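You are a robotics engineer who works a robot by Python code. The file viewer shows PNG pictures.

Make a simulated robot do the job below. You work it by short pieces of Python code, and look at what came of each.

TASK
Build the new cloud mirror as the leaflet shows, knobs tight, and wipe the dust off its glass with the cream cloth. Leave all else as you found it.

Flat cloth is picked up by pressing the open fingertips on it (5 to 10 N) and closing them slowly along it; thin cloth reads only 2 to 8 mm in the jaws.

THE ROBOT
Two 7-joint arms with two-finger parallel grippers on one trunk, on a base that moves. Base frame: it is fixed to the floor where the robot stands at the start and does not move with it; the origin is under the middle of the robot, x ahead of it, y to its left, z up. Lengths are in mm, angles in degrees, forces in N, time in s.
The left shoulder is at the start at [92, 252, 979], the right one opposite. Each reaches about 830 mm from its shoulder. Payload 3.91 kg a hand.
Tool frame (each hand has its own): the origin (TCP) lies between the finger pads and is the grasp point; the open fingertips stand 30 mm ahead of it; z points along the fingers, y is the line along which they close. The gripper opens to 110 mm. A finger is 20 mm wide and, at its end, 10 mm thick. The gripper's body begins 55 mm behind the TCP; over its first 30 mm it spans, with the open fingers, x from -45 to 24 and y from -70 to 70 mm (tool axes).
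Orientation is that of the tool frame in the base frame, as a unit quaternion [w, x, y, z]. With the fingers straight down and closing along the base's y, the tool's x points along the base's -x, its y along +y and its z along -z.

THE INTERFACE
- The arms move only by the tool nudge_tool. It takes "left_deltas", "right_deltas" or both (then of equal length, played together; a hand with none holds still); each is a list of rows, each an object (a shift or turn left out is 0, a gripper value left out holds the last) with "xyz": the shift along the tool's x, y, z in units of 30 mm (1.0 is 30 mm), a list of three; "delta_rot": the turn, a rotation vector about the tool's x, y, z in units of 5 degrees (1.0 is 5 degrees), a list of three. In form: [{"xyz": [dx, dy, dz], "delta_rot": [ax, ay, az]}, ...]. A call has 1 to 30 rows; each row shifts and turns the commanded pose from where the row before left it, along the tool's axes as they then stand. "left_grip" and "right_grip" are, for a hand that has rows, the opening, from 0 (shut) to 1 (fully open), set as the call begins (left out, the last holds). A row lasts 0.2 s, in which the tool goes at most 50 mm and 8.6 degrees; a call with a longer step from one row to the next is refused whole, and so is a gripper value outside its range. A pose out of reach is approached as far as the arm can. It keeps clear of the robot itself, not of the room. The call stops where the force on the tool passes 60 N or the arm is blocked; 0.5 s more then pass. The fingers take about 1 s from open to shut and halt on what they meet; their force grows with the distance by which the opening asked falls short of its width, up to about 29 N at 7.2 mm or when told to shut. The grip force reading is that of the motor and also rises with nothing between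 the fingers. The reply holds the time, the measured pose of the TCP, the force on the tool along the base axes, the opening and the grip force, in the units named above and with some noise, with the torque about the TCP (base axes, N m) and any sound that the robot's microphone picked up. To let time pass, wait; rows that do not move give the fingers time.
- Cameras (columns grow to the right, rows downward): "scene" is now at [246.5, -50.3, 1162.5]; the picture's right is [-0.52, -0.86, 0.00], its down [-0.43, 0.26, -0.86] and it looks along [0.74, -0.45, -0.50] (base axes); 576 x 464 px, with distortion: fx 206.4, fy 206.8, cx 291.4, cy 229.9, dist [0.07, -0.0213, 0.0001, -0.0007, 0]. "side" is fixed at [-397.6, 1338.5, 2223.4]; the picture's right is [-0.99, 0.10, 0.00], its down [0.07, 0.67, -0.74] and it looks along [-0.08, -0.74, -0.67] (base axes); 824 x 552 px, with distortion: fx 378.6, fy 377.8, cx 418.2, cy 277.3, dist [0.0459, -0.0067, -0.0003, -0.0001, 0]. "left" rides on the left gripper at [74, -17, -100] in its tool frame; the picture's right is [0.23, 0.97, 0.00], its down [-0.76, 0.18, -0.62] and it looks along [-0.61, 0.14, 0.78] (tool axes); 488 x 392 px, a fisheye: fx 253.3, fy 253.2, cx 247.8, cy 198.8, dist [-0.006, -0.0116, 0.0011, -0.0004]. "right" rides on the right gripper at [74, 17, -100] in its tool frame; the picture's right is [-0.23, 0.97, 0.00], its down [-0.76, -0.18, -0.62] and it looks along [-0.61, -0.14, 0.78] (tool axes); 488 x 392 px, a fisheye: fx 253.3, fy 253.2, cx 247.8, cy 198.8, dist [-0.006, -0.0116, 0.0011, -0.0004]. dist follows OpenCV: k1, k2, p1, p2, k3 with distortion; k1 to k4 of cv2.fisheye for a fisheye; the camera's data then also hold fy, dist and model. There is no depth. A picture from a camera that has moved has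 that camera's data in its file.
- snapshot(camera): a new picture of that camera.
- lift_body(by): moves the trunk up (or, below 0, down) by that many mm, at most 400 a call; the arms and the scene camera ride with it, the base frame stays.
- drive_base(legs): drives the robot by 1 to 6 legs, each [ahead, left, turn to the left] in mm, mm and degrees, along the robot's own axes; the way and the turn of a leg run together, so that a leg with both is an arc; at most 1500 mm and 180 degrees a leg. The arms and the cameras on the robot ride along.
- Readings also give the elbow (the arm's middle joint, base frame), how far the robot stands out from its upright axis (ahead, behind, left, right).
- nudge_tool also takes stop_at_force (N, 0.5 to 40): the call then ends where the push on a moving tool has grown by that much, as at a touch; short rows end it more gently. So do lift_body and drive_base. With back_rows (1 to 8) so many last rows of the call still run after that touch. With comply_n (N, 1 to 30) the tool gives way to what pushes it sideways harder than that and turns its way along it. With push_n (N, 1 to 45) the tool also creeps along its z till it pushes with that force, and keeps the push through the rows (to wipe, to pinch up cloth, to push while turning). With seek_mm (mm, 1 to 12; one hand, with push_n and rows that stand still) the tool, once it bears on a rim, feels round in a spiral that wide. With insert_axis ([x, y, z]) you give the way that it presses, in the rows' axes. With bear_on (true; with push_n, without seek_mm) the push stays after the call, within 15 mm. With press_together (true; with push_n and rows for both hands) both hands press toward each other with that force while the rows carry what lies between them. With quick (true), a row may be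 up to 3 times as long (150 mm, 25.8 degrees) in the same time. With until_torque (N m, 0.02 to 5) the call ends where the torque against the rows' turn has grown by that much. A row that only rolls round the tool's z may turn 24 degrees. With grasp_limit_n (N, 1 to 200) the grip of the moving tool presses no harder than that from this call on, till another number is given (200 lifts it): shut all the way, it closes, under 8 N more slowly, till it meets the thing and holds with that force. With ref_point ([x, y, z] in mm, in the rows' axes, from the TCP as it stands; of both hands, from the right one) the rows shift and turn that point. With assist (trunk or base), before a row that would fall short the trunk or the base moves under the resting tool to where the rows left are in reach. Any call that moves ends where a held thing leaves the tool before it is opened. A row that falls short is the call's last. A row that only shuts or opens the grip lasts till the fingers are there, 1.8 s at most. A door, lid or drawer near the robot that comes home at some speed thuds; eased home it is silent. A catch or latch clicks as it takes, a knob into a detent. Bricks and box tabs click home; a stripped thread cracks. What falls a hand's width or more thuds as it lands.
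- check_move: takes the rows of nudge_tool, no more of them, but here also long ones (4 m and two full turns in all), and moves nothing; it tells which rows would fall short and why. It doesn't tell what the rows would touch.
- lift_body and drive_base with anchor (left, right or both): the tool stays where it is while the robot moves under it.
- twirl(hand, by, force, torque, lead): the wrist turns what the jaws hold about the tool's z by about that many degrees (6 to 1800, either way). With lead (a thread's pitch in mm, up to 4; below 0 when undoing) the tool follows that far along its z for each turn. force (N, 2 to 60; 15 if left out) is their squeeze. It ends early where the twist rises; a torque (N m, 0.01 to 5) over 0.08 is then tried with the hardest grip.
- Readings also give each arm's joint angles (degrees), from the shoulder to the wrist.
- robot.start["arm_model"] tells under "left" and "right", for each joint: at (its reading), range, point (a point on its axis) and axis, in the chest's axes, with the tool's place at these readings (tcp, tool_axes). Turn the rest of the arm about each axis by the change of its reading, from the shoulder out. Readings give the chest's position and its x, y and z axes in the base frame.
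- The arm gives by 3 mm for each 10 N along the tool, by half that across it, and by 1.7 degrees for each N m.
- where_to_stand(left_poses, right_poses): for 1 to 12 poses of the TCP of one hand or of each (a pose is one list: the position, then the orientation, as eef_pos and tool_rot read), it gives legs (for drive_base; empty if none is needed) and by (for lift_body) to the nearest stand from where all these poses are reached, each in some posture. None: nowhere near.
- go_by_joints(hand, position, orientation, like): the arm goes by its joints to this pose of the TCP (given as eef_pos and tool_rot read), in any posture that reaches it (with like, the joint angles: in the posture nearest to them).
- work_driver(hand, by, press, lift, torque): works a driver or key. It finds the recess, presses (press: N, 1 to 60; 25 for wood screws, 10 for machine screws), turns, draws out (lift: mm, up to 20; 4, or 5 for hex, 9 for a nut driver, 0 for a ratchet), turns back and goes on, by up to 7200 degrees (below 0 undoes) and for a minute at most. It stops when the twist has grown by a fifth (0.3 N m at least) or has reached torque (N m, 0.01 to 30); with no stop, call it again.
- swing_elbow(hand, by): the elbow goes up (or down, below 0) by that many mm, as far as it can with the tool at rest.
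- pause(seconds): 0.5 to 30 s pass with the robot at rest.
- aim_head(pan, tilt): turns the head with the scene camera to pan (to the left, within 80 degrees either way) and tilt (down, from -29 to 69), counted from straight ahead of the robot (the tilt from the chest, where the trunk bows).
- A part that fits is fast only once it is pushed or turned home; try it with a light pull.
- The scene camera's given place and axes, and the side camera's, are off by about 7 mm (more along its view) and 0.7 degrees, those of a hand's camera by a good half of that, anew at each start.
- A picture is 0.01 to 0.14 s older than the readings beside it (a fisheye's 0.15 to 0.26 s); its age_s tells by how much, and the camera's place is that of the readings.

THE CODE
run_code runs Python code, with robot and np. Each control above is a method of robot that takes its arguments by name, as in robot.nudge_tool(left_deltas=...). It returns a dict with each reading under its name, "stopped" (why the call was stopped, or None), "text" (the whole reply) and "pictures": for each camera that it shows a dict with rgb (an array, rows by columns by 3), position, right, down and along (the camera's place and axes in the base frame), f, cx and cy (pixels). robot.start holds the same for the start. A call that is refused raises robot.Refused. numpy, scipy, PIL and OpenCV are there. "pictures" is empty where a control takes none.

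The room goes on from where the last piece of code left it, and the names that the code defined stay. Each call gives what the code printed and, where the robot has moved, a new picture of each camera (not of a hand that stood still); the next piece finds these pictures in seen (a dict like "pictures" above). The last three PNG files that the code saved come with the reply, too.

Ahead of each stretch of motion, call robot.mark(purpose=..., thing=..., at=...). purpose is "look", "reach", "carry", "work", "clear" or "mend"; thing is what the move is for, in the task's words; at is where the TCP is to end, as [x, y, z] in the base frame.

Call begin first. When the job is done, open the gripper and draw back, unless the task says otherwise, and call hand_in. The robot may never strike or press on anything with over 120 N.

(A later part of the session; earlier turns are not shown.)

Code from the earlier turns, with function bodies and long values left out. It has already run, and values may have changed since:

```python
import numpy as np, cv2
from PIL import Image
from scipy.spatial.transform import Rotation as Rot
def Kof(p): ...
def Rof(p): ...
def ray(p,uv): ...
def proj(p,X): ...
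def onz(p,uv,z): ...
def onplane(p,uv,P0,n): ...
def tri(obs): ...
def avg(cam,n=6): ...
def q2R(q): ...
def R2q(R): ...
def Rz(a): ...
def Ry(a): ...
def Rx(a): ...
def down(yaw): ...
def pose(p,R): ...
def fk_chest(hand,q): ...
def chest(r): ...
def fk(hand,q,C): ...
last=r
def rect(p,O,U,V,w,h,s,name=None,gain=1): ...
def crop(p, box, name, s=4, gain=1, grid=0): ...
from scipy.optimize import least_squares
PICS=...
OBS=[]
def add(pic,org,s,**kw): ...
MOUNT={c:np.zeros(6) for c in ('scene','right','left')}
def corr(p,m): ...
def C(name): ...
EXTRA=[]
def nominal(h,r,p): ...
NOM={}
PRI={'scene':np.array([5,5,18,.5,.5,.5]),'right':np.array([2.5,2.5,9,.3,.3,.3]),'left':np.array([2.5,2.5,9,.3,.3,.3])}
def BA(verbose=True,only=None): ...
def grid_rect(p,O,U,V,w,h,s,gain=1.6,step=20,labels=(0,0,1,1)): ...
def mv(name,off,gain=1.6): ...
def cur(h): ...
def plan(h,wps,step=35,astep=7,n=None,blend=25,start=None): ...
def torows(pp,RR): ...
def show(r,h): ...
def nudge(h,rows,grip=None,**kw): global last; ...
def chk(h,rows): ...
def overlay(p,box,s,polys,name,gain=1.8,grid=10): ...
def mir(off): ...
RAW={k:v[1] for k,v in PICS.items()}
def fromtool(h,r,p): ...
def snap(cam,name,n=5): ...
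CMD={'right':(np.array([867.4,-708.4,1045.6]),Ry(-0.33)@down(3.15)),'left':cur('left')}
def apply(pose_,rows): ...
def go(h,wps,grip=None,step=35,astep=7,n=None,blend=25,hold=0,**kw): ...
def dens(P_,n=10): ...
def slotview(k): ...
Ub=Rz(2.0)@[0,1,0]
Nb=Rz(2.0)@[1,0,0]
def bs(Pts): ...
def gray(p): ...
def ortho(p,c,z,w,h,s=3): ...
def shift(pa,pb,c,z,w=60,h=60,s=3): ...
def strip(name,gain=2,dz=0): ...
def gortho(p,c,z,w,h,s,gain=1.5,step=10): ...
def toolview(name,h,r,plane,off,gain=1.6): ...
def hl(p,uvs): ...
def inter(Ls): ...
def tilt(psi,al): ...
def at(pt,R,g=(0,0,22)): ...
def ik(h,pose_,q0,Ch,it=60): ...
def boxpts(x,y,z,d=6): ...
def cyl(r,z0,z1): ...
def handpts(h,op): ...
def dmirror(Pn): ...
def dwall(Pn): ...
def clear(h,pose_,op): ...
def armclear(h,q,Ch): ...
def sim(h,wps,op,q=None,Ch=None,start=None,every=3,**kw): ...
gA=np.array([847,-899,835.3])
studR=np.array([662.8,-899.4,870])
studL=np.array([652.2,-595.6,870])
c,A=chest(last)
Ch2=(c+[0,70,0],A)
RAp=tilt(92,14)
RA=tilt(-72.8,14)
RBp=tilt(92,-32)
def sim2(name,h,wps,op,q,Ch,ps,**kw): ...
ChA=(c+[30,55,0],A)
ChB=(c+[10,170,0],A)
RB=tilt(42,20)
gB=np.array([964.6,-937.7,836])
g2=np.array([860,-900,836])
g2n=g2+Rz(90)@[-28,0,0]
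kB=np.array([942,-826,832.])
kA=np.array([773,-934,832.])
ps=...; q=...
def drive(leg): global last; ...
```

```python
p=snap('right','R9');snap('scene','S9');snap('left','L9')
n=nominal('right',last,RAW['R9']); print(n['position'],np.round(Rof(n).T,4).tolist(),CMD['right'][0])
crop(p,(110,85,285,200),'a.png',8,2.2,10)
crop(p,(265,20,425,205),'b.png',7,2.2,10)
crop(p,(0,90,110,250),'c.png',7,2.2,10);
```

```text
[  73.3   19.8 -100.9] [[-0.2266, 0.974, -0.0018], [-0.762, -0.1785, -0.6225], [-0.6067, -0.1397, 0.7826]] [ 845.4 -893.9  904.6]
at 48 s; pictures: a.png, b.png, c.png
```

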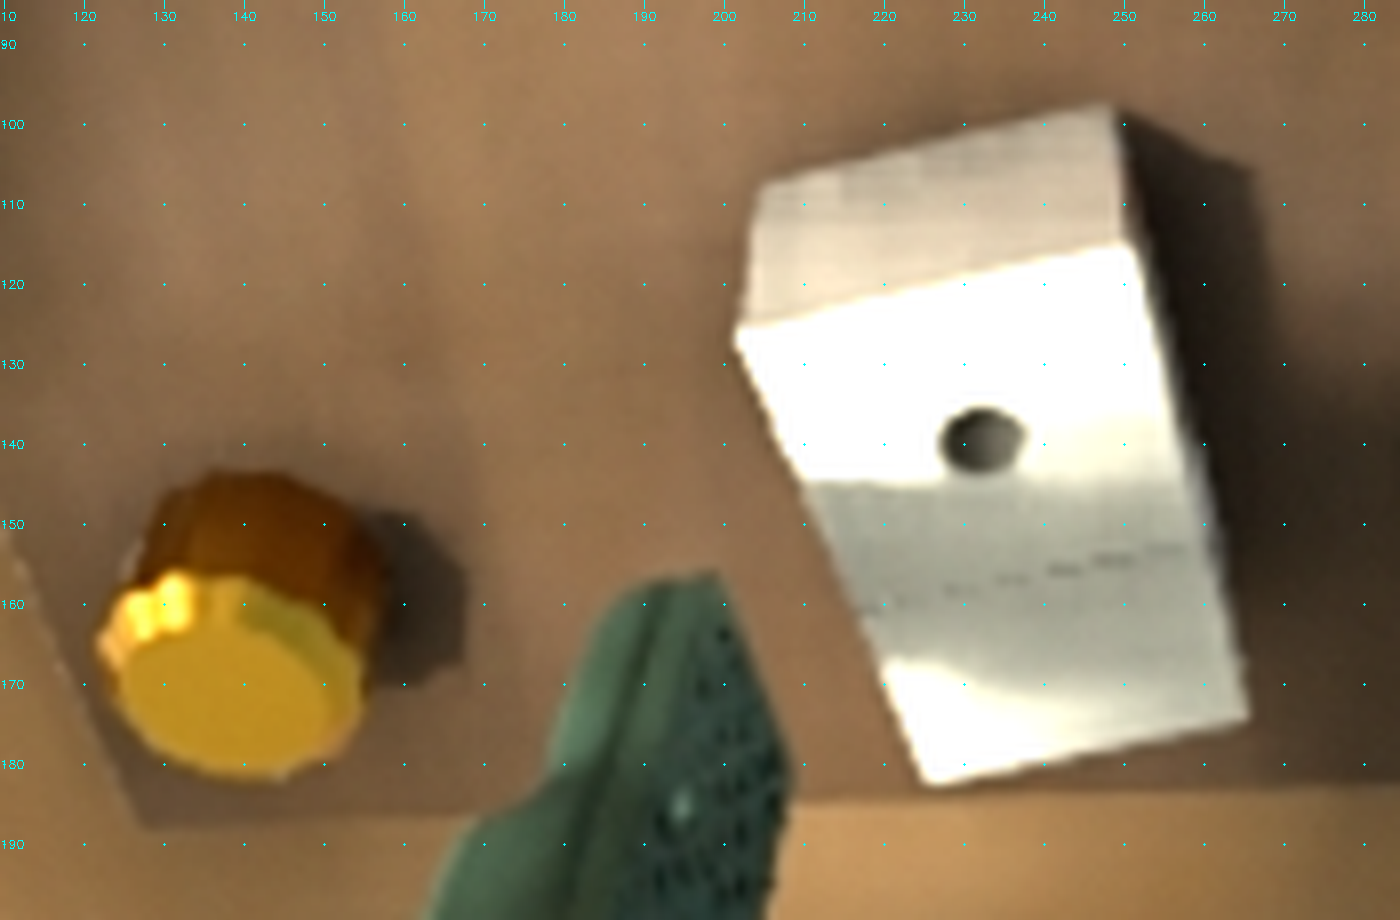

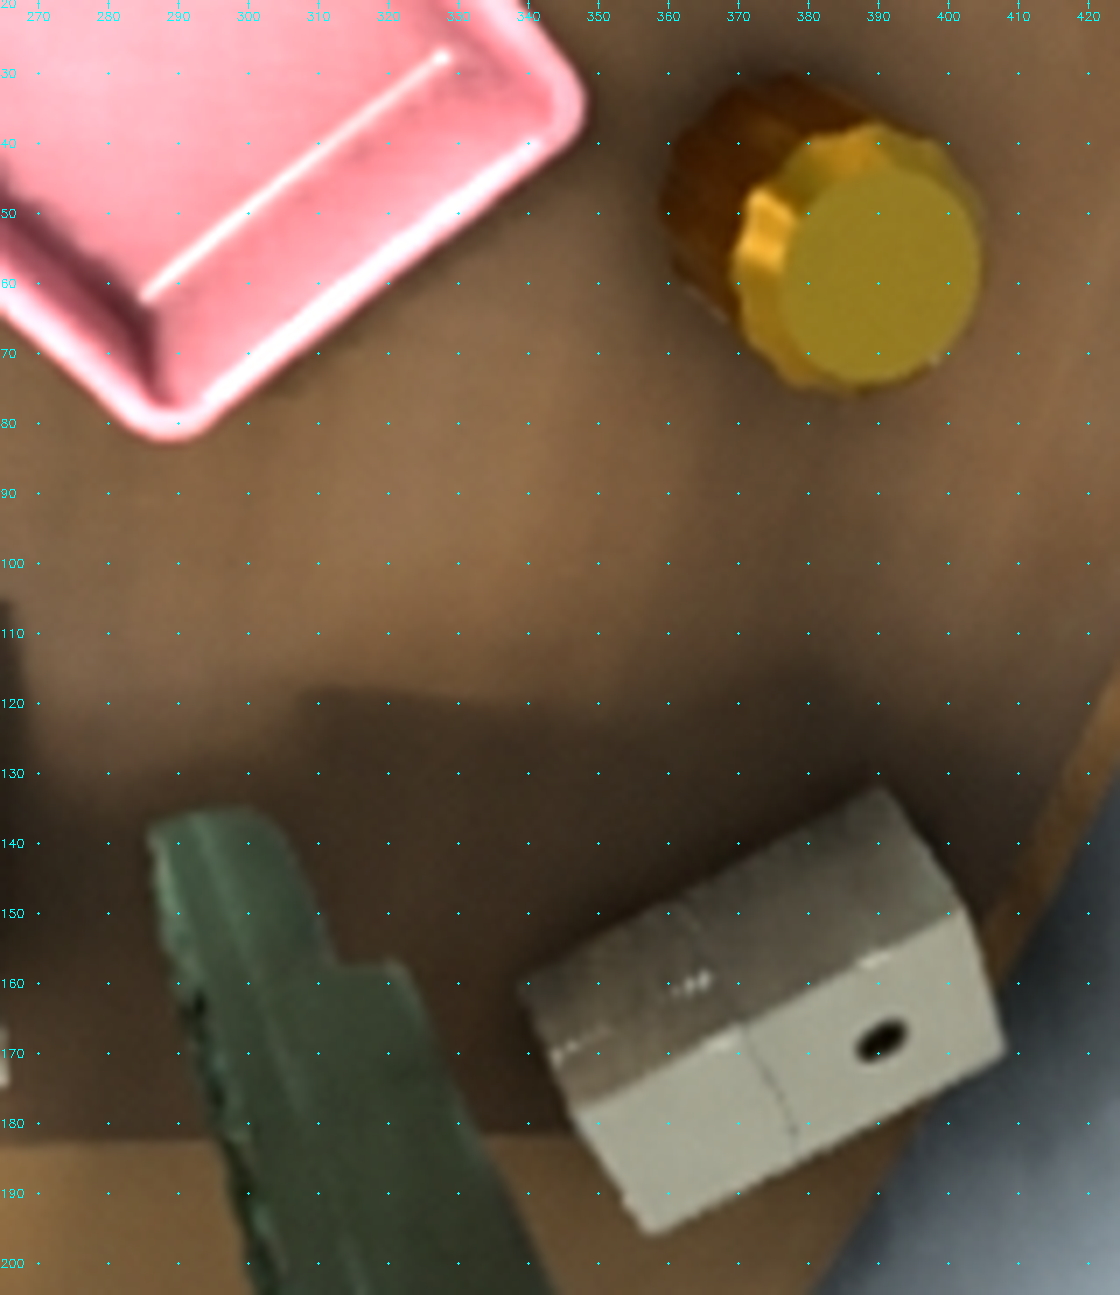

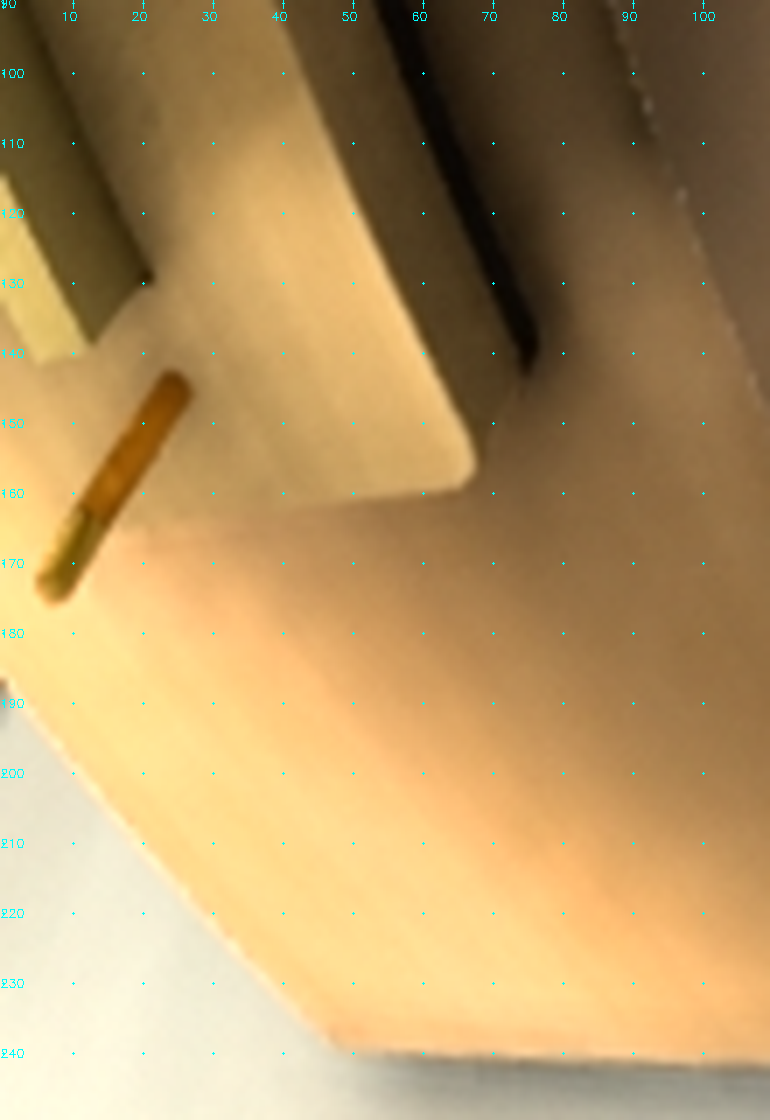

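```python
add('R9',(110,85),8,hA=(982,441),Afl=(735,331),Abl=(1134,243),Abr=(1250,717),Afr=(925,788),matFR=(143,829),kA=(227,711),Afl0=(759,185),Abl0=(1113,101))
add('R9',(265,20),7,hB=(881,1040),B1=(573,1111),B2=(963,905),B3=(1007,1052),B4=(648,1237),kB=(881,274),B10=(517,985),B20=(881,785))
add('R9',(0,90),7,tipR=(52,587),footR=(173,388),sRb=(156,279),deskFR=(335,1049))
add('R8',(320,70),8,hA=(520,837),hB=(1011,839),Afl=(437,802),Abl=(581,744),Abr=(612,955),Afr=(477,1013),B1=(868,913),B2=(1036,752),B3=(1083,829),B4=(917,988),kA=(152,1017),kB=(937,462),B10=(818,862),B20=(981,693),Afl0=(390,740),Abl0=(528,682))
NUI={}
def C(name): 
    c,p=PICS[name]; return corr(p,MOUNT[c]+NUI.get(name,0))
def BA(only=None):
    from collections import Counter
    cnt=Counter(o[1] for o in OBS); names=[n for n in cnt if cnt[n]>1]
    X0=[tri([(C(o[0]),o[2]) for o in OBS if o[1]==n])[0] for n in names]
    cams=list(MOUNT)
    by={k:[o for o in OBS if o[0]==k and o[1] in names] for k in PICS}; by={k:v for k,v in by.items() if v}; pk=list(by); n0=18+6*len(pk)
    def f(x):
        M={c:x[6*i:6*i+6] for i,c in enumerate(cams)}; X=dict(zip(names,x[n0:].reshape(-1,3))); Nn=dict(zip(pk,x[18:n0].reshape(-1,6)))
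        res=[]
        for k,os_ in by.items():
            p=corr(PICS[k][1],M[PICS[k][0]]+Nn[k])
            res.append(((proj(p,np.array([X[o[1]] for o in os_]))-np.array([o[2] for o in os_]))/0.35).ravel())
            res.append(Nn[k]/[1,1,1,.15,.15,.15])
        for c in cams: res.append(M[c]/PRI[c])
        for e in EXTRA: res.append(np.atleast_1d(e(M,X)))
        return np.concatenate(res)
    sol=least_squares(f,np.r_[np.concatenate([MOUNT[c] for c in cams]),np.concatenate([NUI.get(k,np.zeros(6)) for k in pk]),np.ravel(X0)],loss='soft_l1',f_scale=2,max_nfev=25,x_scale='jac')
    sd=np.sqrt(np.diag(np.linalg.inv(sol.jac.T@sol.jac)))
    for i,c in enumerate(cams):
        MOUNT[c]=sol.x[6*i:6*i+6]; print(c,np.round(MOUNT[c],2).tolist(),np.round(sd[6*i:6*i+6],2).tolist())
    X=dict(zip(names,sol.x[n0:].reshape(-1,3)))
    for k,v in zip(pk,sol.x[18:n0].reshape(-1,6)):
        NUI[k]=v; print(k,(Rof(PICS[k][1])@v[:3]).round(1),np.round(Rof(PICS[k][1])@v[3:],2).tolist(),round(float(np.sqrt(np.mean([np.sum((proj(C(k),X[o[1]])-o[2])**2) for o in by[k]]))),2))
    for i,n in enumerate(names):
        if only is None or n in only: print(n,X[n],sd[n0+3*i:n0+3+3*i])
    return X
EXTRA.append(lambda M,X:np.array([X[k][2]-X['hA'][2] for k in ('hB','Afl','Abl','Afr','Abr','B1','B2','B3','B4')]+[X[k][2]-X['Afl0'][2] for k in ('Abl0','B10','B20')])/0.2)
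X=BA()
```

```text
scene [-0.71, 2.05, 23.61, 0.4, -0.44, 0.33] [2.01, 2.34, 1.73, 0.19, 0.16, 0.17]
right [-0.27, 0.26, -3.58, -0.05, 0.48, 0.44] [0.47, 0.46, 0.7, 0.13, 0.13, 0.11]
left [-2.55, 0.87, 11.11, 0.14, -0.03, -0.03] [0.56, 0.54, 0.69, 0.19, 0.17, 0.15]
S1 [ 0.1  0.1 -0. ] [0.0, 0.01, -0.0] 0.33
S2 [-0.3 -0.1 -0.5] [-0.04, -0.03, 0.04] 0.46
R1 [-0.2  0.5  0. ] [-0.06, 0.02, 0.1] 0.29
R2 [ 0.1 -0.1  0.3] [-0.0, 0.03, 0.04] 0.46
L2 [-0.1 -0.8 -0.2] [-0.05, 0.03, -0.03] 0.42
R0 [-0.   0.4  0.3] [-0.07, -0.07, -0.02] 0.52
S0 [ 0.  -0.2  0.4] [0.02, -0.09, -0.02] 0.4
R3 [-0.7 -0.4  1.1] [-0.06, -0.03, -0.15] 0.51
R8 [ 0.5 -0.  -0.6] [0.01, -0.01, -0.01] 0.42
R9 [ 0.8  1.1 -1.5] [0.12, -0.14, -0.02] 0.31
hA [ 845.5 -898.   850.1] [0.9 1.  1.4]
hB [ 983.2 -918.3  850.1] [1.2 1.2 1.4]
Abl [ 856.2 -877.9  850.1] [0.9 1.  1.4]
Afl [ 825.5 -887.   850.1] [0.8 1.  1.4]
Afr [ 841.9 -941.3  850.1] [0.9 1.1 1.4]
Abr [ 872.9 -931.5  850.1] [1.  1.1 1.4]
matFR [ 744.7 -977.6  822.4] [1.  1.2 1.5]
matBL [1001.5 -664.7  822.6] [2.9 1.8 2.9]
tipR [ 662.5 -899.7  872. ] [0.9 0.9 1.2]
footR [ 662.5 -899.6  839. ] [0.9 0.9 1.3]
sRb [ 668.2 -883.2  837.8] [0.9 0.9 1.2]
sRf [ 656.2 -883.   837.9] [0.9 1.  1.3]
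tnR [ 731.9 -720.6  855. ] [0.9 0.9 1.7]
tnL [ 731.9 -707.4  856.8] [0.9 0.9 1.6]
sLb [ 658.5 -612.9  837.8] [0.9 0.8 1.3]
sLf [ 646.5 -613.9  837.8] [1.  0.9 1.3]
rBR [ 626.7 -804.   837.8] [0.9 1.  1.3]
rFR [ 578.4 -805.6  837.8] [0.9 1.  1.3]
matFL [ 728.3 -679.4  820.4] [1.1 1.  1.9]
deskFR [  544.1 -1112.5   814.6] [1.2 1.7 1.7]
tipL [ 652.2 -596.3  871.9] [1.2 1.  1.3]
footL [ 652.1 -596.3  838.9] [1.2 1.  1.7]
matBR [1019.  -963.2  823.6] [2.1 1.8 3. ]
B1 [ 943.4 -933.3  850.1] [1.2 1.2 1.4]
B2 [ 983.3 -895.5  850.1] [1.2 1.1 1.4]
B3 [1006.7 -919.   850.1] [1.3 1.2 1.4]
B4 [ 965.2 -957.4  850.1] [1.2 1.3 1.4]
kA [ 771.9 -933.3  845.3] [0.9 1.1 1.5]
kB [ 939.5 -826.4  845.2] [1.4 1.  1.8]
d1 [ 791.6 -788.8  846.1] [1.  0.9 2.4]
d2 [ 821.2 -750.4  851.7] [1.  0.9 2.5]
d3 [ 906.5 -818.3  849.3] [1.3 1.1 2.5]
d4 [ 875.3 -855.8  849.6] [1.1 1.1 2.1]
Afl0 [ 825.9 -889.6  823. ] [0.9 1.3 2. ]
Abl0 [ 857.  -880.1  823. ] [0.9 1.2 2. ]
B10 [ 946.4 -938.   823. ] [1.6 1.7 2. ]
B20 [ 987.6 -898.1  823. ] [1.9 1.5 2. ]
at 48 s; pictures: none, as the robot has not moved
```

```python
def truepose(name):
    h=PICS[name][0]; p=C(name); m=corr(NOM[h],MOUNT[h]); R=Rof(p)@Rof(m).T
    return p['position']-R@m['position'],R
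def desc(ps): R=ps[1]; return (ps[0].round(1).tolist(),'yaw %.2f'%np.degrees(np.arctan2(-R[0,1],R[1,1])),'tilt %.2f'%np.degrees(np.arcsin(-R[2,0])),'roll %.2f'%np.degrees(np.arcsin(R[2,1])))
print(desc(truepose('R9')),desc(cur('right')),desc(CMD['right']))
CMD['right']=truepose('R9')
RA=tilt(-72.95,14); gA=np.array([845.5,-898.0,836.3])
go('right',[at(gA+[0,0,25],RA),at(gA,RA)],step=15)
nudge('right',[{}],grip=0)
p=snap('right','R10')
crop(p,(170,90,330,230),'a.png',8,2,10);
```

```text
([850.7, -890.9, 899.5], 'yaw -72.35', 'tilt 13.72', 'roll 0.58') ([849.7, -892.2, 901.2], 'yaw -72.33', 'tilt 13.79', 'roll 0.41') ([845.4, -893.9, 904.6], 'yaw -72.80', 'tilt 14.00', 'roll -0.00')
right t 49.4 stop: None pos [842.5, -895.2, 859.6] yaw -72.8 z [0.076, -0.231, -0.97] F [1.3, -0.1, -1.1] T [-0.01, 0.02, -0.03] open 52.2 gf 0.1
   q [-42.0, 124.8, 26.3, 93.6, 87.9, -51.3, 108.7] elbow [601.7, -918.0, 1239.3]
   ! right joints allow a turn about the tool's z of: [60.0, -280.0]
right t 50.2 stop: None pos [842.7, -895.1, 859.8] yaw -72.8 z [0.076, -0.231, -0.97] F [-0.2, 0.4, 0.9] T [-0.01, 0.02, 0.01] open 31.3 gf 29.0
   q [-42.0, 124.8, 26.3, 93.6, 87.9, -51.3, 108.7] elbow [601.7, -918.0, 1239.3]
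   ! right joints allow a turn about the tool's z of: [60.0, -280.0]
at 50 s; pictures: scene, right, side, a.png
```

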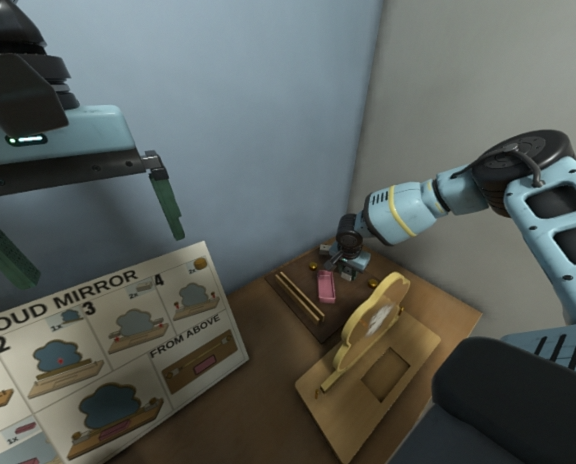

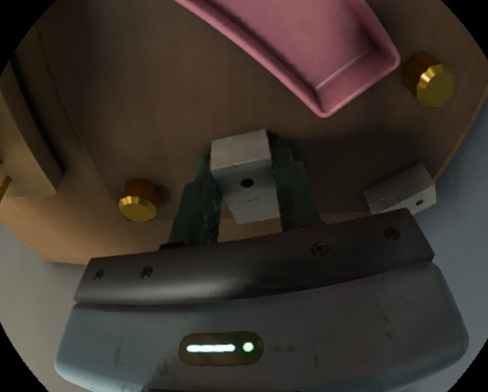

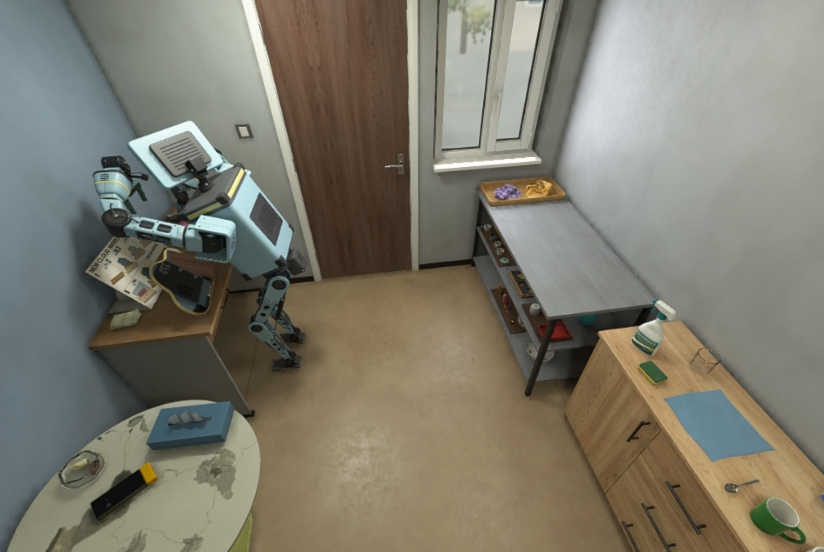

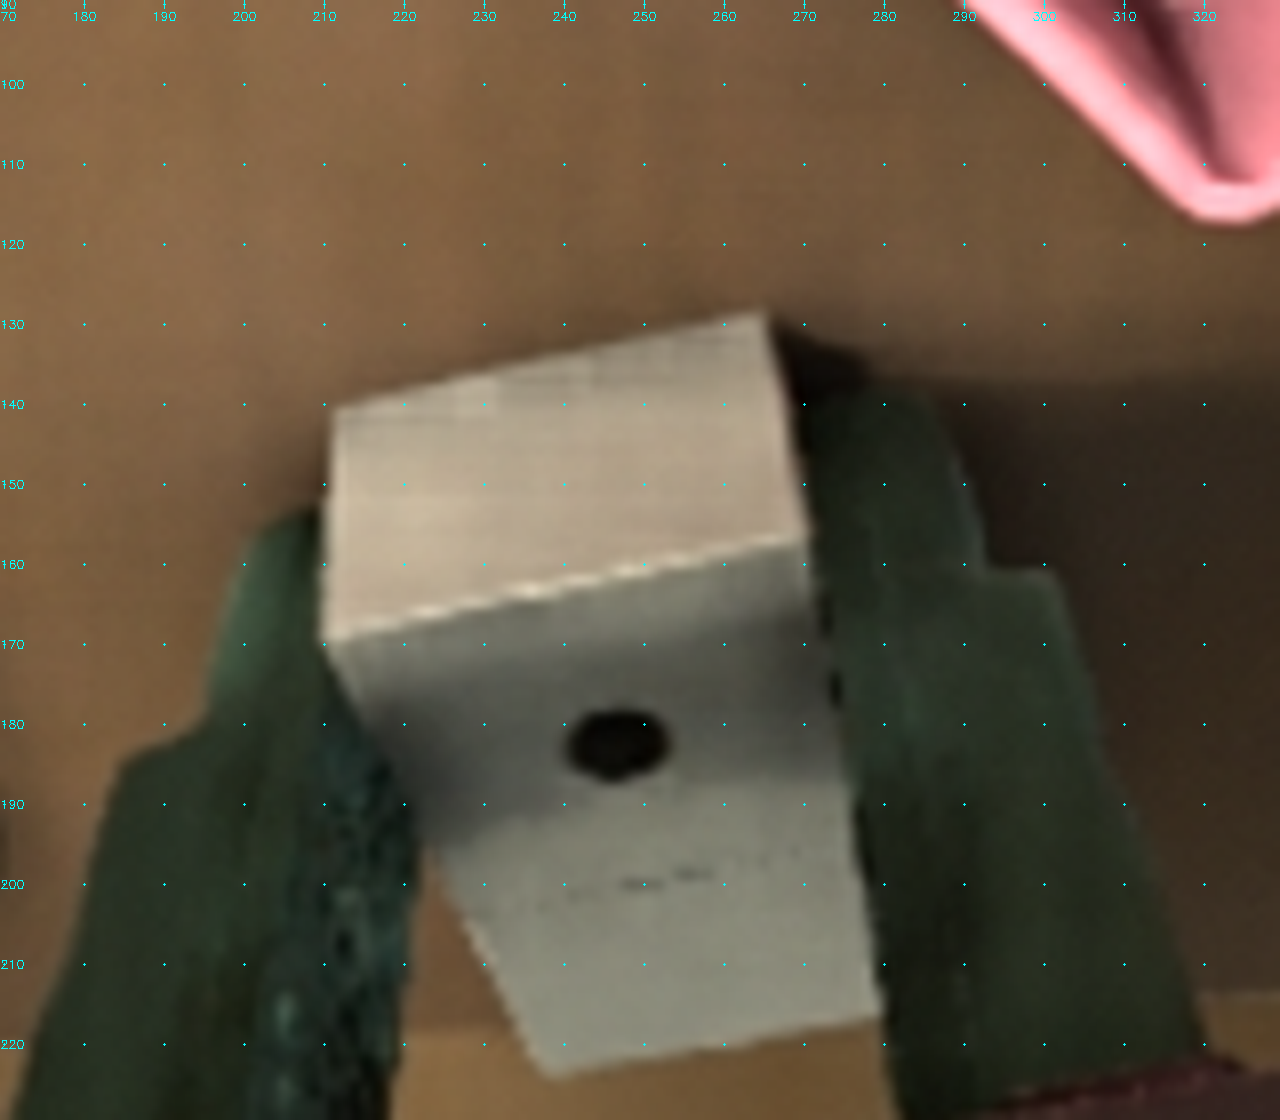

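```python
def px(org,s,*pts): return np.array([[org[0]+a/s-.5,org[1]+b/s-.5] for a,b in pts])
def TC(h='right'): return corr(NOM[h],MOUNT[h])
def fitpose(p,model,uv,t0,R0,prior=None):
    def f(x):
        R=R0@Rot.from_rotvec(np.radians(x[3:6])).as_matrix(); M=model(x[6:]) if callable(model) else np.array(model,float)
        r=((proj(p,t0+x[:3]+M@R.T)-uv)/.35).ravel()
        return np.r_[r,x/np.array(prior)] if prior is not None else r
    s=least_squares(f,np.zeros(len(prior) if prior is not None else 6)); x=s.x
    print('fit',np.round(x,2).tolist(),'res',np.round(s.fun[:uv.size]*.35,1).tolist())
    return t0+x[:3],R0@Rot.from_rotvec(np.radians(x[3:6])).as_matrix()
uv=px((170,90),8,(618,744),(323,639),(808,535),(881,1016),(547,1080),(334,409),(766,313))
mod=lambda e:np.array([(0,0,28+e[0]),(-16,-16,28+e[0]),(-16,16,28+e[0]),(41+e[1],16,28+e[0]),(41+e[1],-16,28+e[0]),(-16,-16,0),(-16,16,0)],float)
R0=tilt(0,14).T; t0=np.array([0,0,22])+R0@[0,0,-14.3]
HA=fitpose(TC(),mod,uv,t0,R0,[3,3,3,1,1,1,2,1]); print(HA[0],t0)
def place(H,pt,Robj): R=Robj@H[1].T; return (np.array(pt,float)-R@H[0],R)
HA0=(HA[0],R0)
studR=np.array([662.6,-899.7,872.5]);studL=np.array([652.1,-596.0,872.5])
robot.mark(purpose='carry',thing='white clamp',at=place(HA0,studR+[0,0,-34.5],Rz(92))[0].round().tolist())
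go('right',[place(HA0,(843,-899,870),Rz(-70)),place(HA0,(805,-912,893),Rz(10)),place(HA0,(745,-912,893),Rz(80)),place(HA0,(690,-903,890),Rz(92)),place(HA0,studR+[0,0,12],Rz(92))],astep=7.8,step=38)
p=snap('right','R11');snap('scene','S11')
```

```text
fit [-2.26, -1.2, 0.71, -0.67, 1.04, -0.94, -4.25, 1.74] res [-0.4, -0.3, 0.6, -0.2, -0.0, 0.5, 1.7, -0.0, -1.3, -0.0, 0.1, -0.2, -0.7, 0.3]
[ 1.2 -1.2 36.6] [ 3.5  0.  35.9]
right t 56.0 stop: None pos [658.9, -909.5, 923.2] yaw 92.0 z [-0.011, 0.237, -0.971] F [0.1, 0.3, -0.5] T [-0.01, 0.01, -0.03] open 31.3 gf 28.8
   q [-15.1, 65.7, 40.9, 114.4, 86.6, -97.0, -82.5] elbow [354.4, -970.5, 1073.5]
   ! right joints allow a turn about the tool's z of: [250.0, -90.0]
at 56 s; pictures: scene, right, side
```

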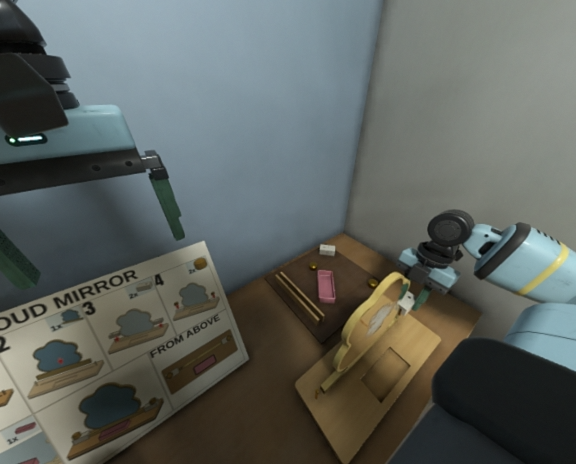

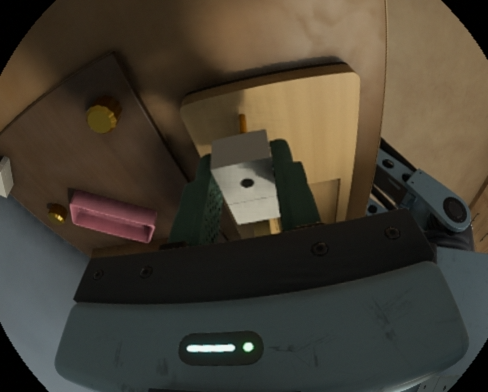

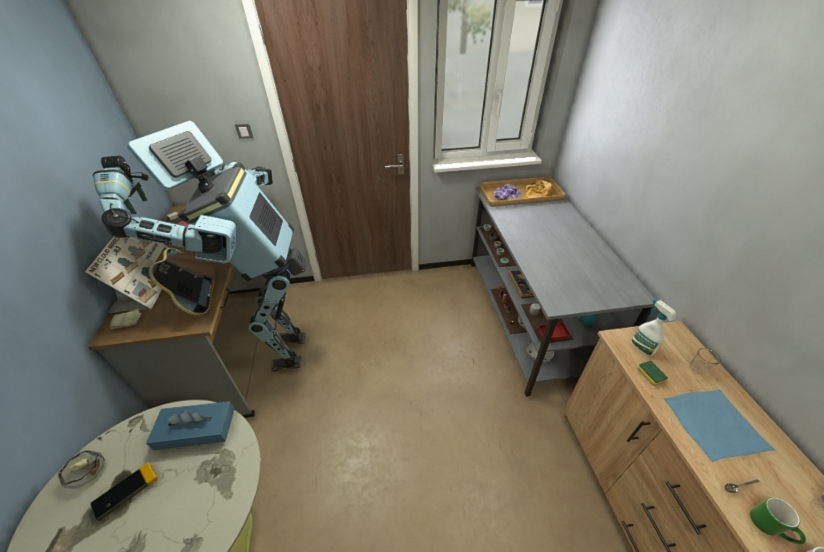

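```python
crop(p,(170,55,370,235),'a.png',7,2,10)
crop(p,(0,45,170,250),'b.png',6,2.3,10)
a=crop(C('R10'),(100,165,180,235),None,8,2.3,10);b=crop(C('R10'),(390,45,470,115),None,8,2.3,10);c=crop(C('R10'),(360,155,440,225),None,8,2.3,10);d=crop(C('S11'),(375,265,455,335),None,8,2,10)
Image.fromarray(np.vstack([np.hstack([a,b]),np.hstack([c,d])])).save('c.png')
print(desc(CMD['right']),desc(cur('right')))
```

```text
([661.7, -907.4, 920.3], 'yaw 92.00', 'tilt 14.00', 'roll -0.00') ([658.9, -909.5, 923.2], 'yaw 91.98', 'tilt 13.73', 'roll 0.17')
at 56 s; pictures: a.png, b.png, c.png
```

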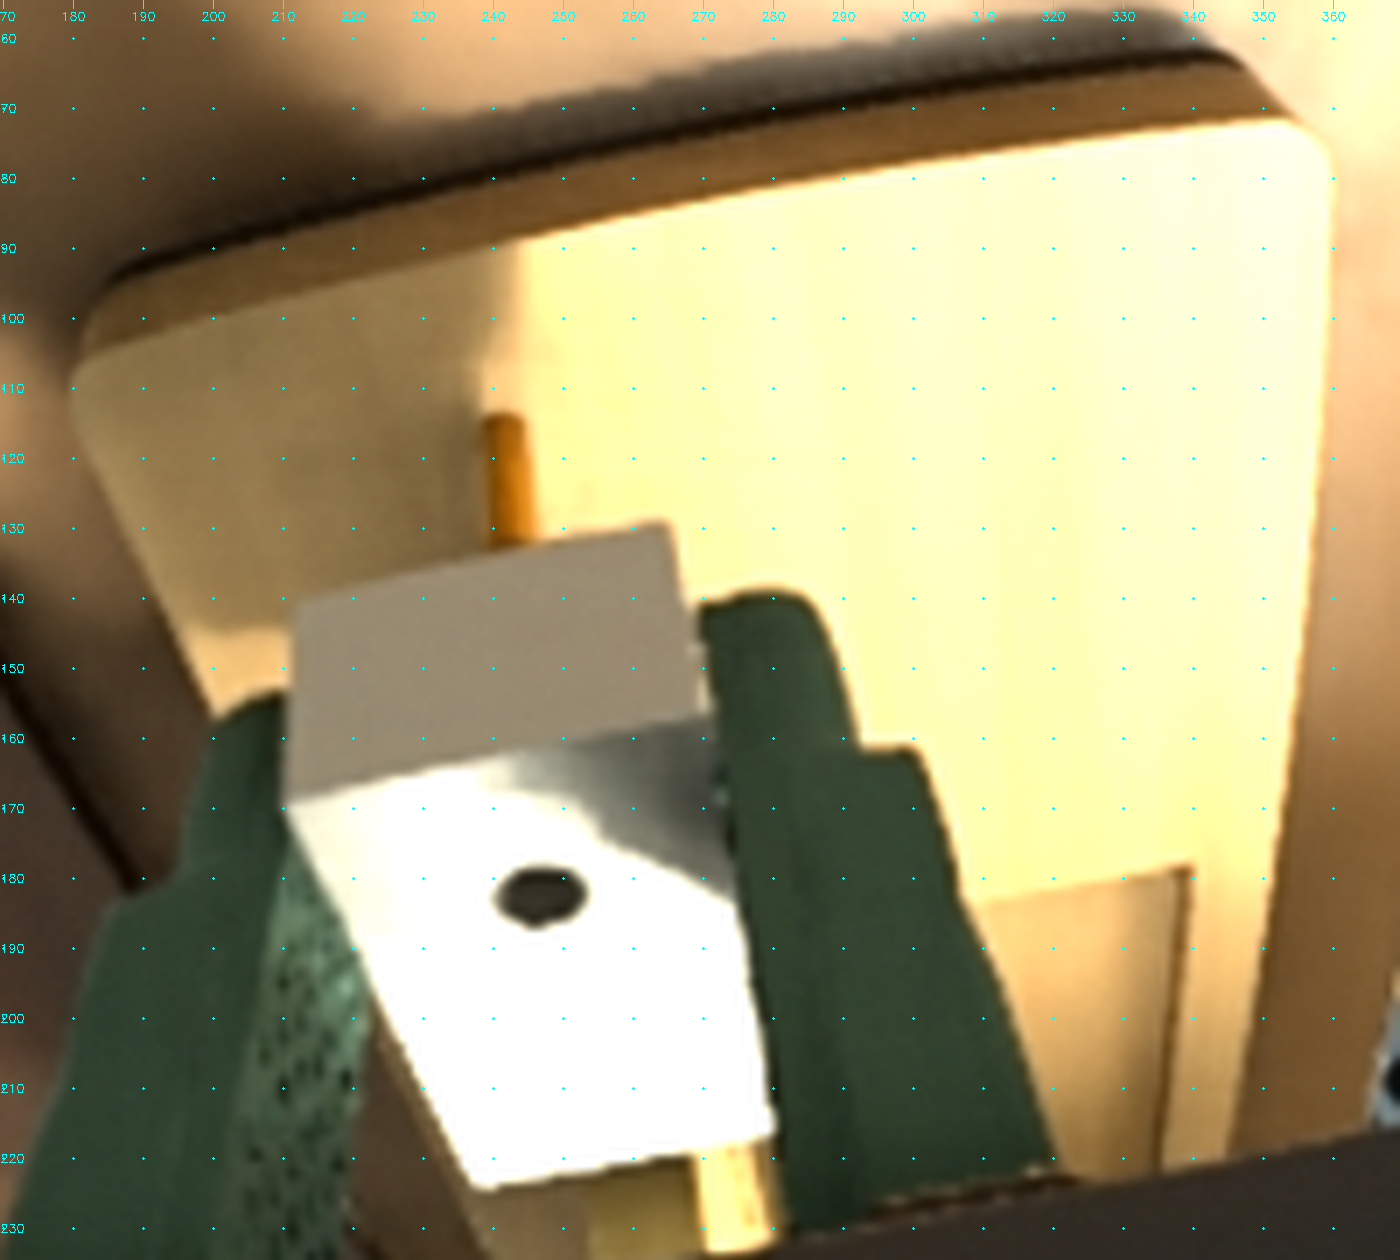

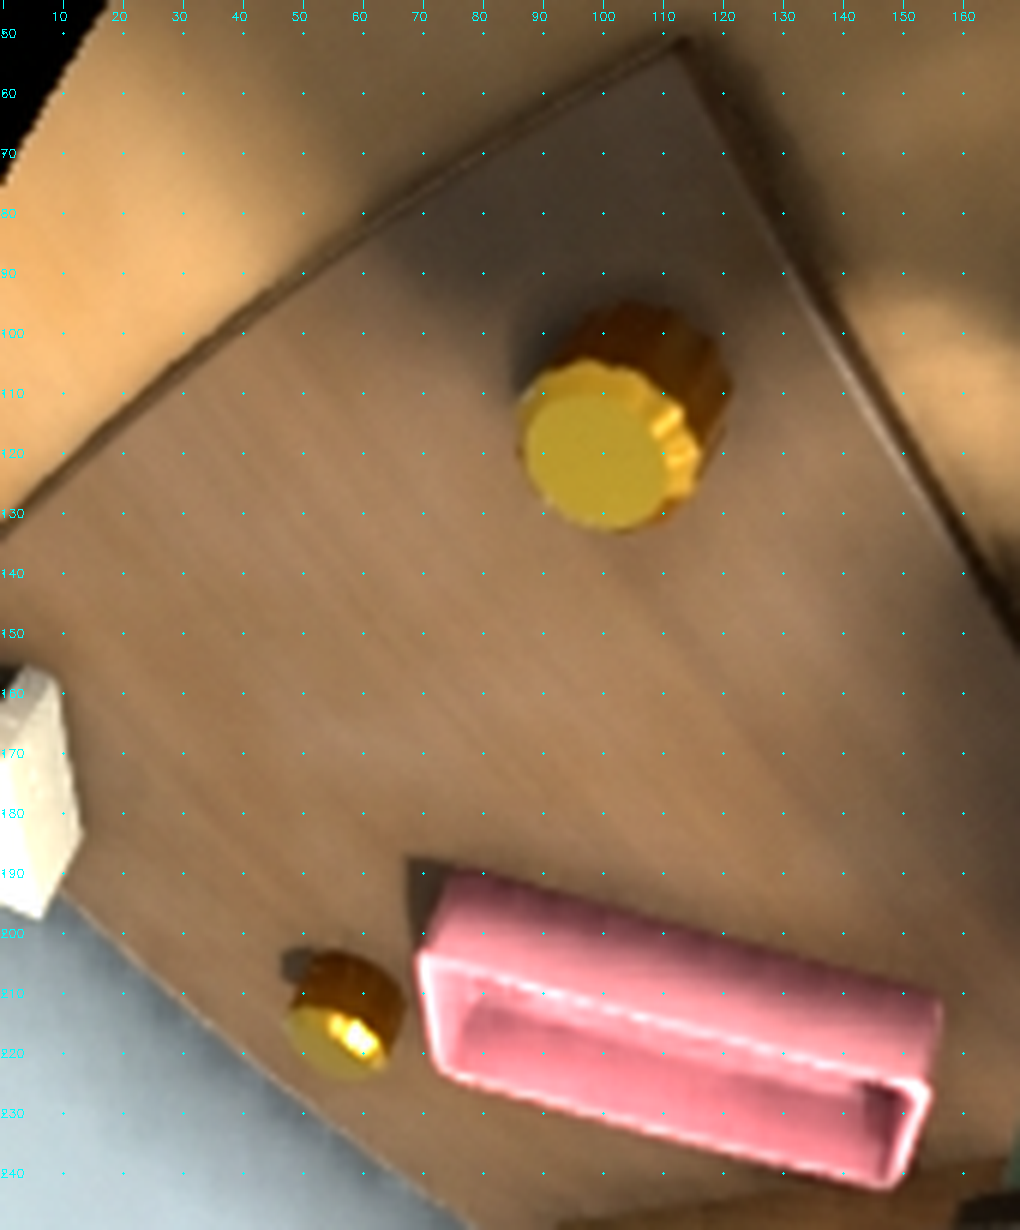

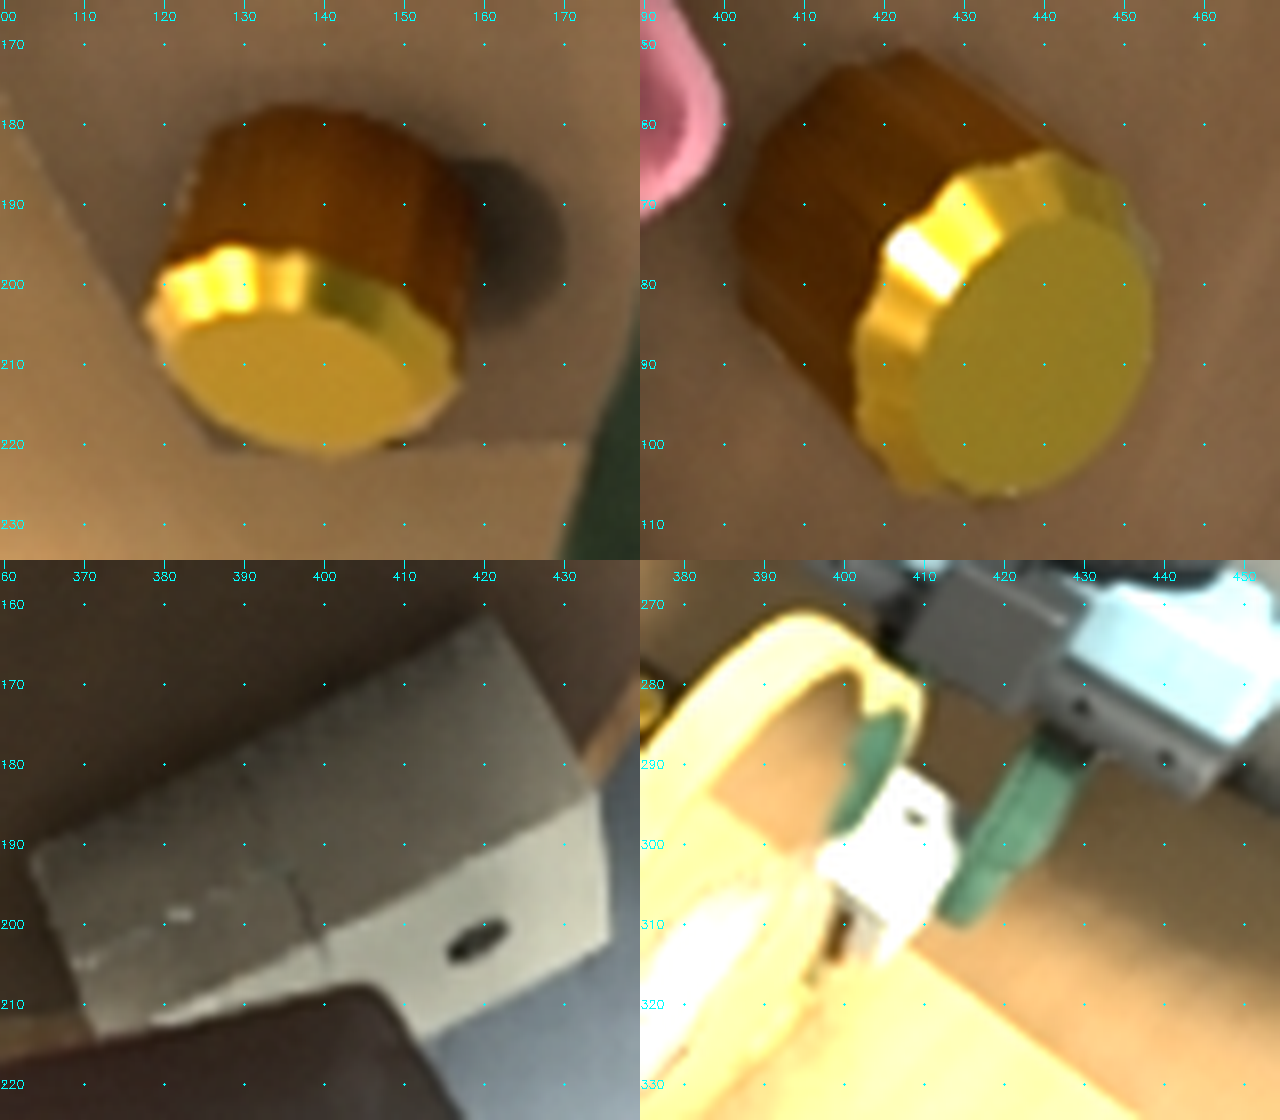

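```python
add('R11',(170,55),7,footR=(504,430),rFR=(1196,865))
add('R11',(0,45),6,matFR=(677,55),kA=(595,462),kB=(329,1056),d4=(414,950),d1=(937,1084),d3=(439,1075),d2=(893,1193))
add('R10',(100,165),8,kA=(305,378),matFR=(215,447));add('R10',(390,45),8,kB=(393,355));add('R10',(360,155),8,hB=(478,381),B2=(595,230),B3=(611,380),B10=(28,296),B20=(489,52))
X=BA()
print(proj(TC(),[10,15.65,30]),px((170,55),7,(696,603)), proj(TC(),[[10,26.1,30],[10,-26.1,30],[-10,-26.1,30]]),px((265,20),7,(145,831)),px((110,85),8,(720,568),(792,772)))
for k in ('R10','R11'): print(k,desc(truepose(k)))
```

```text
scene [0.49, 1.85, 22.66, 0.44, -0.42, 0.26] [1.97, 2.29, 1.69, 0.18, 0.15, 0.16]
right [0.49, 0.41, -3.77, -0.02, 0.17, 0.38] [0.42, 0.42, 0.62, 0.11, 0.11, 0.1]
left [-2.3, 1.12, 11.06, 0.24, -0.11, -0.07] [0.55, 0.55, 0.69, 0.2, 0.17, 0.14]
S1 [ 0.   0.2 -0.1] [0.01, 0.03, 0.01] 0.35
S2 [-0.1  0.  -0.4] [-0.01, -0.01, 0.02] 0.45
R1 [-0.2  0.6 -0.1] [0.0, 0.01, 0.18] 0.28
R2 [-0.2  0.   0.7] [0.06, 0.06, 0.05] 0.46
L2 [-0.3 -0.9 -0.1] [-0.07, 0.09, -0.02] 0.41
R0 [-0.1  0.3  0.3] [-0.04, -0.06, 0.03] 0.59
S0 [ 0.  -0.2  0.4] [0.02, -0.07, -0.01] 0.39
R3 [-0.8 -0.4  1. ] [-0.02, 0.02, -0.14] 0.59
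R8 [ 0.8 -0.6 -0.1] [-0.09, -0.08, -0.03] 0.34
R9 [ 0.3  0.2 -0.9] [0.05, -0.03, -0.05] 0.34
R10 [-1.1  0.7  0.2] [0.01, 0.04, 0.0] 0.15
R11 [ 1.7  0.1 -0.7] [-0.07, -0.02, -0.13] 0.32
hA [ 844.6 -899.3  850.4] [0.7 0.7 1. ]
hB [ 982.  -919.6  850.5] [1.  0.9 1. ]
Abl [ 855.3 -879.2  850.4] [0.7 0.7 1. ]
Afl [ 824.5 -888.2  850.5] [0.6 0.7 1. ]
Afr [ 840.8 -942.7  850.4] [0.7 0.8 1. ]
Abr [ 871.8 -932.8  850.4] [0.7 0.8 1. ]
matFR [ 743.3 -977.2  825.1] [0.7 0.7 1. ]
matBL [ 999.6 -665.2  824.1] [2.9 1.7 2.8]
tipR [ 661.3 -900.2  873.7] [0.7 0.6 0.9]
footR [ 661.3 -900.2  840.6] [0.7 0.6 0.9]
sRb [ 666.9 -883.6  839.7] [0.7 0.7 0.9]
sRf [ 655.  -883.5  839.8] [0.7 0.8 0.9]
tnR [ 730.9 -721.6  855.6] [0.8 0.8 1.5]
tnL [ 730.9 -708.4  857.3] [0.8 0.7 1.5]
sLb [ 657.1 -613.6  839.7] [0.8 0.7 0.9]
sLf [ 645.  -614.5  839.7] [0.9 0.8 0.9]
rBR [ 625.2 -804.3  839.7] [0.8 0.9 0.9]
rFR [ 576.6 -805.8  839.8] [0.7 0.8 0.9]
matFL [ 726.9 -680.1  821.9] [1.  0.9 1.7]
deskFR [  542.6 -1111.7   817.7] [1.  1.4 1.3]
tipL [ 650.4 -596.6  873.6] [1.2 1.  0.9]
footL [ 650.3 -596.6  841. ] [1.2 1.  1.5]
matBR [1017.5 -964.7  824.2] [1.9 1.6 2.8]
B1 [ 942.2 -934.6  850.4] [0.9 0.9 1. ]
B2 [ 981.9 -896.8  850.5] [1.  0.8 1. ]
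B3 [1005.3 -920.3  850.4] [1.  0.9 1. ]
B4 [ 963.9 -958.8  850.5] [0.9 1.  1. ]
kA [ 770.7 -934.2  846. ] [0.7 0.7 0.9]
kB [ 938.9 -827.9  845.3] [0.9 0.7 1.1]
d1 [ 789.4 -789.   848.9] [0.8 0.7 1.1]
d2 [ 820.6 -751.4  849.9] [0.8 0.7 1.2]
d3 [ 905.3 -819.3  849.4] [0.9 0.7 1.2]
d4 [ 874.8 -857.3  849.5] [0.8 0.7 1.1]
Afl0 [ 824.8 -889.2  826. ] [0.7 0.9 1.3]
Abl0 [ 855.6 -879.9  826. ] [0.7 0.8 1.3]
B10 [ 943.2 -936.9  826. ] [1.1 1.2 1.3]
B20 [ 983.6 -897.7  826. ] [1.3 1.1 1.3]
[268.1 140.3] [[268.9 140.6]] [[285.7 136.9]
 [200.2 155.3]
 [210.3 181.5]] [[285.2 138.2]] [[199.5 155.5]
 [208.5 181. ]]
R10 ([841.5, -894.4, 860.0], 'yaw -72.83', 'tilt 14.07', 'roll 0.23')
R11 ([660.8, -909.6, 922.4], 'yaw 91.85', 'tilt 13.66', 'roll 0.15')
at 56 s; pictures: none, as the robot has not moved
```

```python
T10=truepose('R10'); ht=T10[1].T@(X['hA']-T10[0]); print('hole top in tool',ht)
mod=lambda e:np.array([(0,0,24.7+e[0]),(-16+e[2],-16,24.7+e[0]),(-16+e[2],16,24.7+e[0]),(41+e[1],16,24.7+e[0]),(41+e[1],-16,24.7+e[0]),(-16+e[2],-16,0),(-16+e[2],16,0)],float)
R0=tilt(0,14.07).T; t0=ht*[1,0,1]+R0@[0,0,-24.7]
HA=fitpose(TC(),mod,uv,t0,R0,[1,1,1,.4,.4,.4,.5,1,1]); print(HA[0],t0)
T11=truepose('R11')
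hb=T11[0]+T11[1]@HA[0]; print('hole bottom',hb,'stud',X['tipR'], 'clamp R',Rot.from_matrix(Rz(-92)@T11[1]@HA[1]).as_rotvec(degrees=True).round(2).tolist())
print('scene check',proj(C('S11'),T11[0]+T11[1]@(HA[0]+HA[1]@[0,0,24.7])),px((375,265),8,(274,258)),proj(C('S11'),X['footR']),px((375,265),8,(194,396)))
sc=np.array([655.9,-748.7,839.8]); 
a=grid_rect(C('R11'),sc-Ub*40+Nb*60,-Ub,-Nb,150,160,7,1.6,10,(-40,60,-1,-1)); Image.fromarray(a).save('a.png')
```

```text
hole top in tool [-3.1  1.4 10.6]
fit [-1.56, -1.08, 1.43, -0.42, 0.52, -0.78, -0.83, 0.74, -0.11] res [-0.4, 0.0, 0.3, -0.3, -0.2, 0.4, 2.2, 0.1, -1.2, -0.0, 0.2, -0.3, -0.5, 0.2]
[ 1.3 -1.1 36. ] [ 2.9  0.  34.6]
hole bottom [ 661.6 -902.3  887.1] stud [ 661.3 -900.2  873.7] clamp R [-0.27, 0.93, -0.93]
scene check [407.1 296.6] [[408.8 296.8]] [399. 314.] [[398.8 314. ]]
at 56 s; pictures: a.png
```

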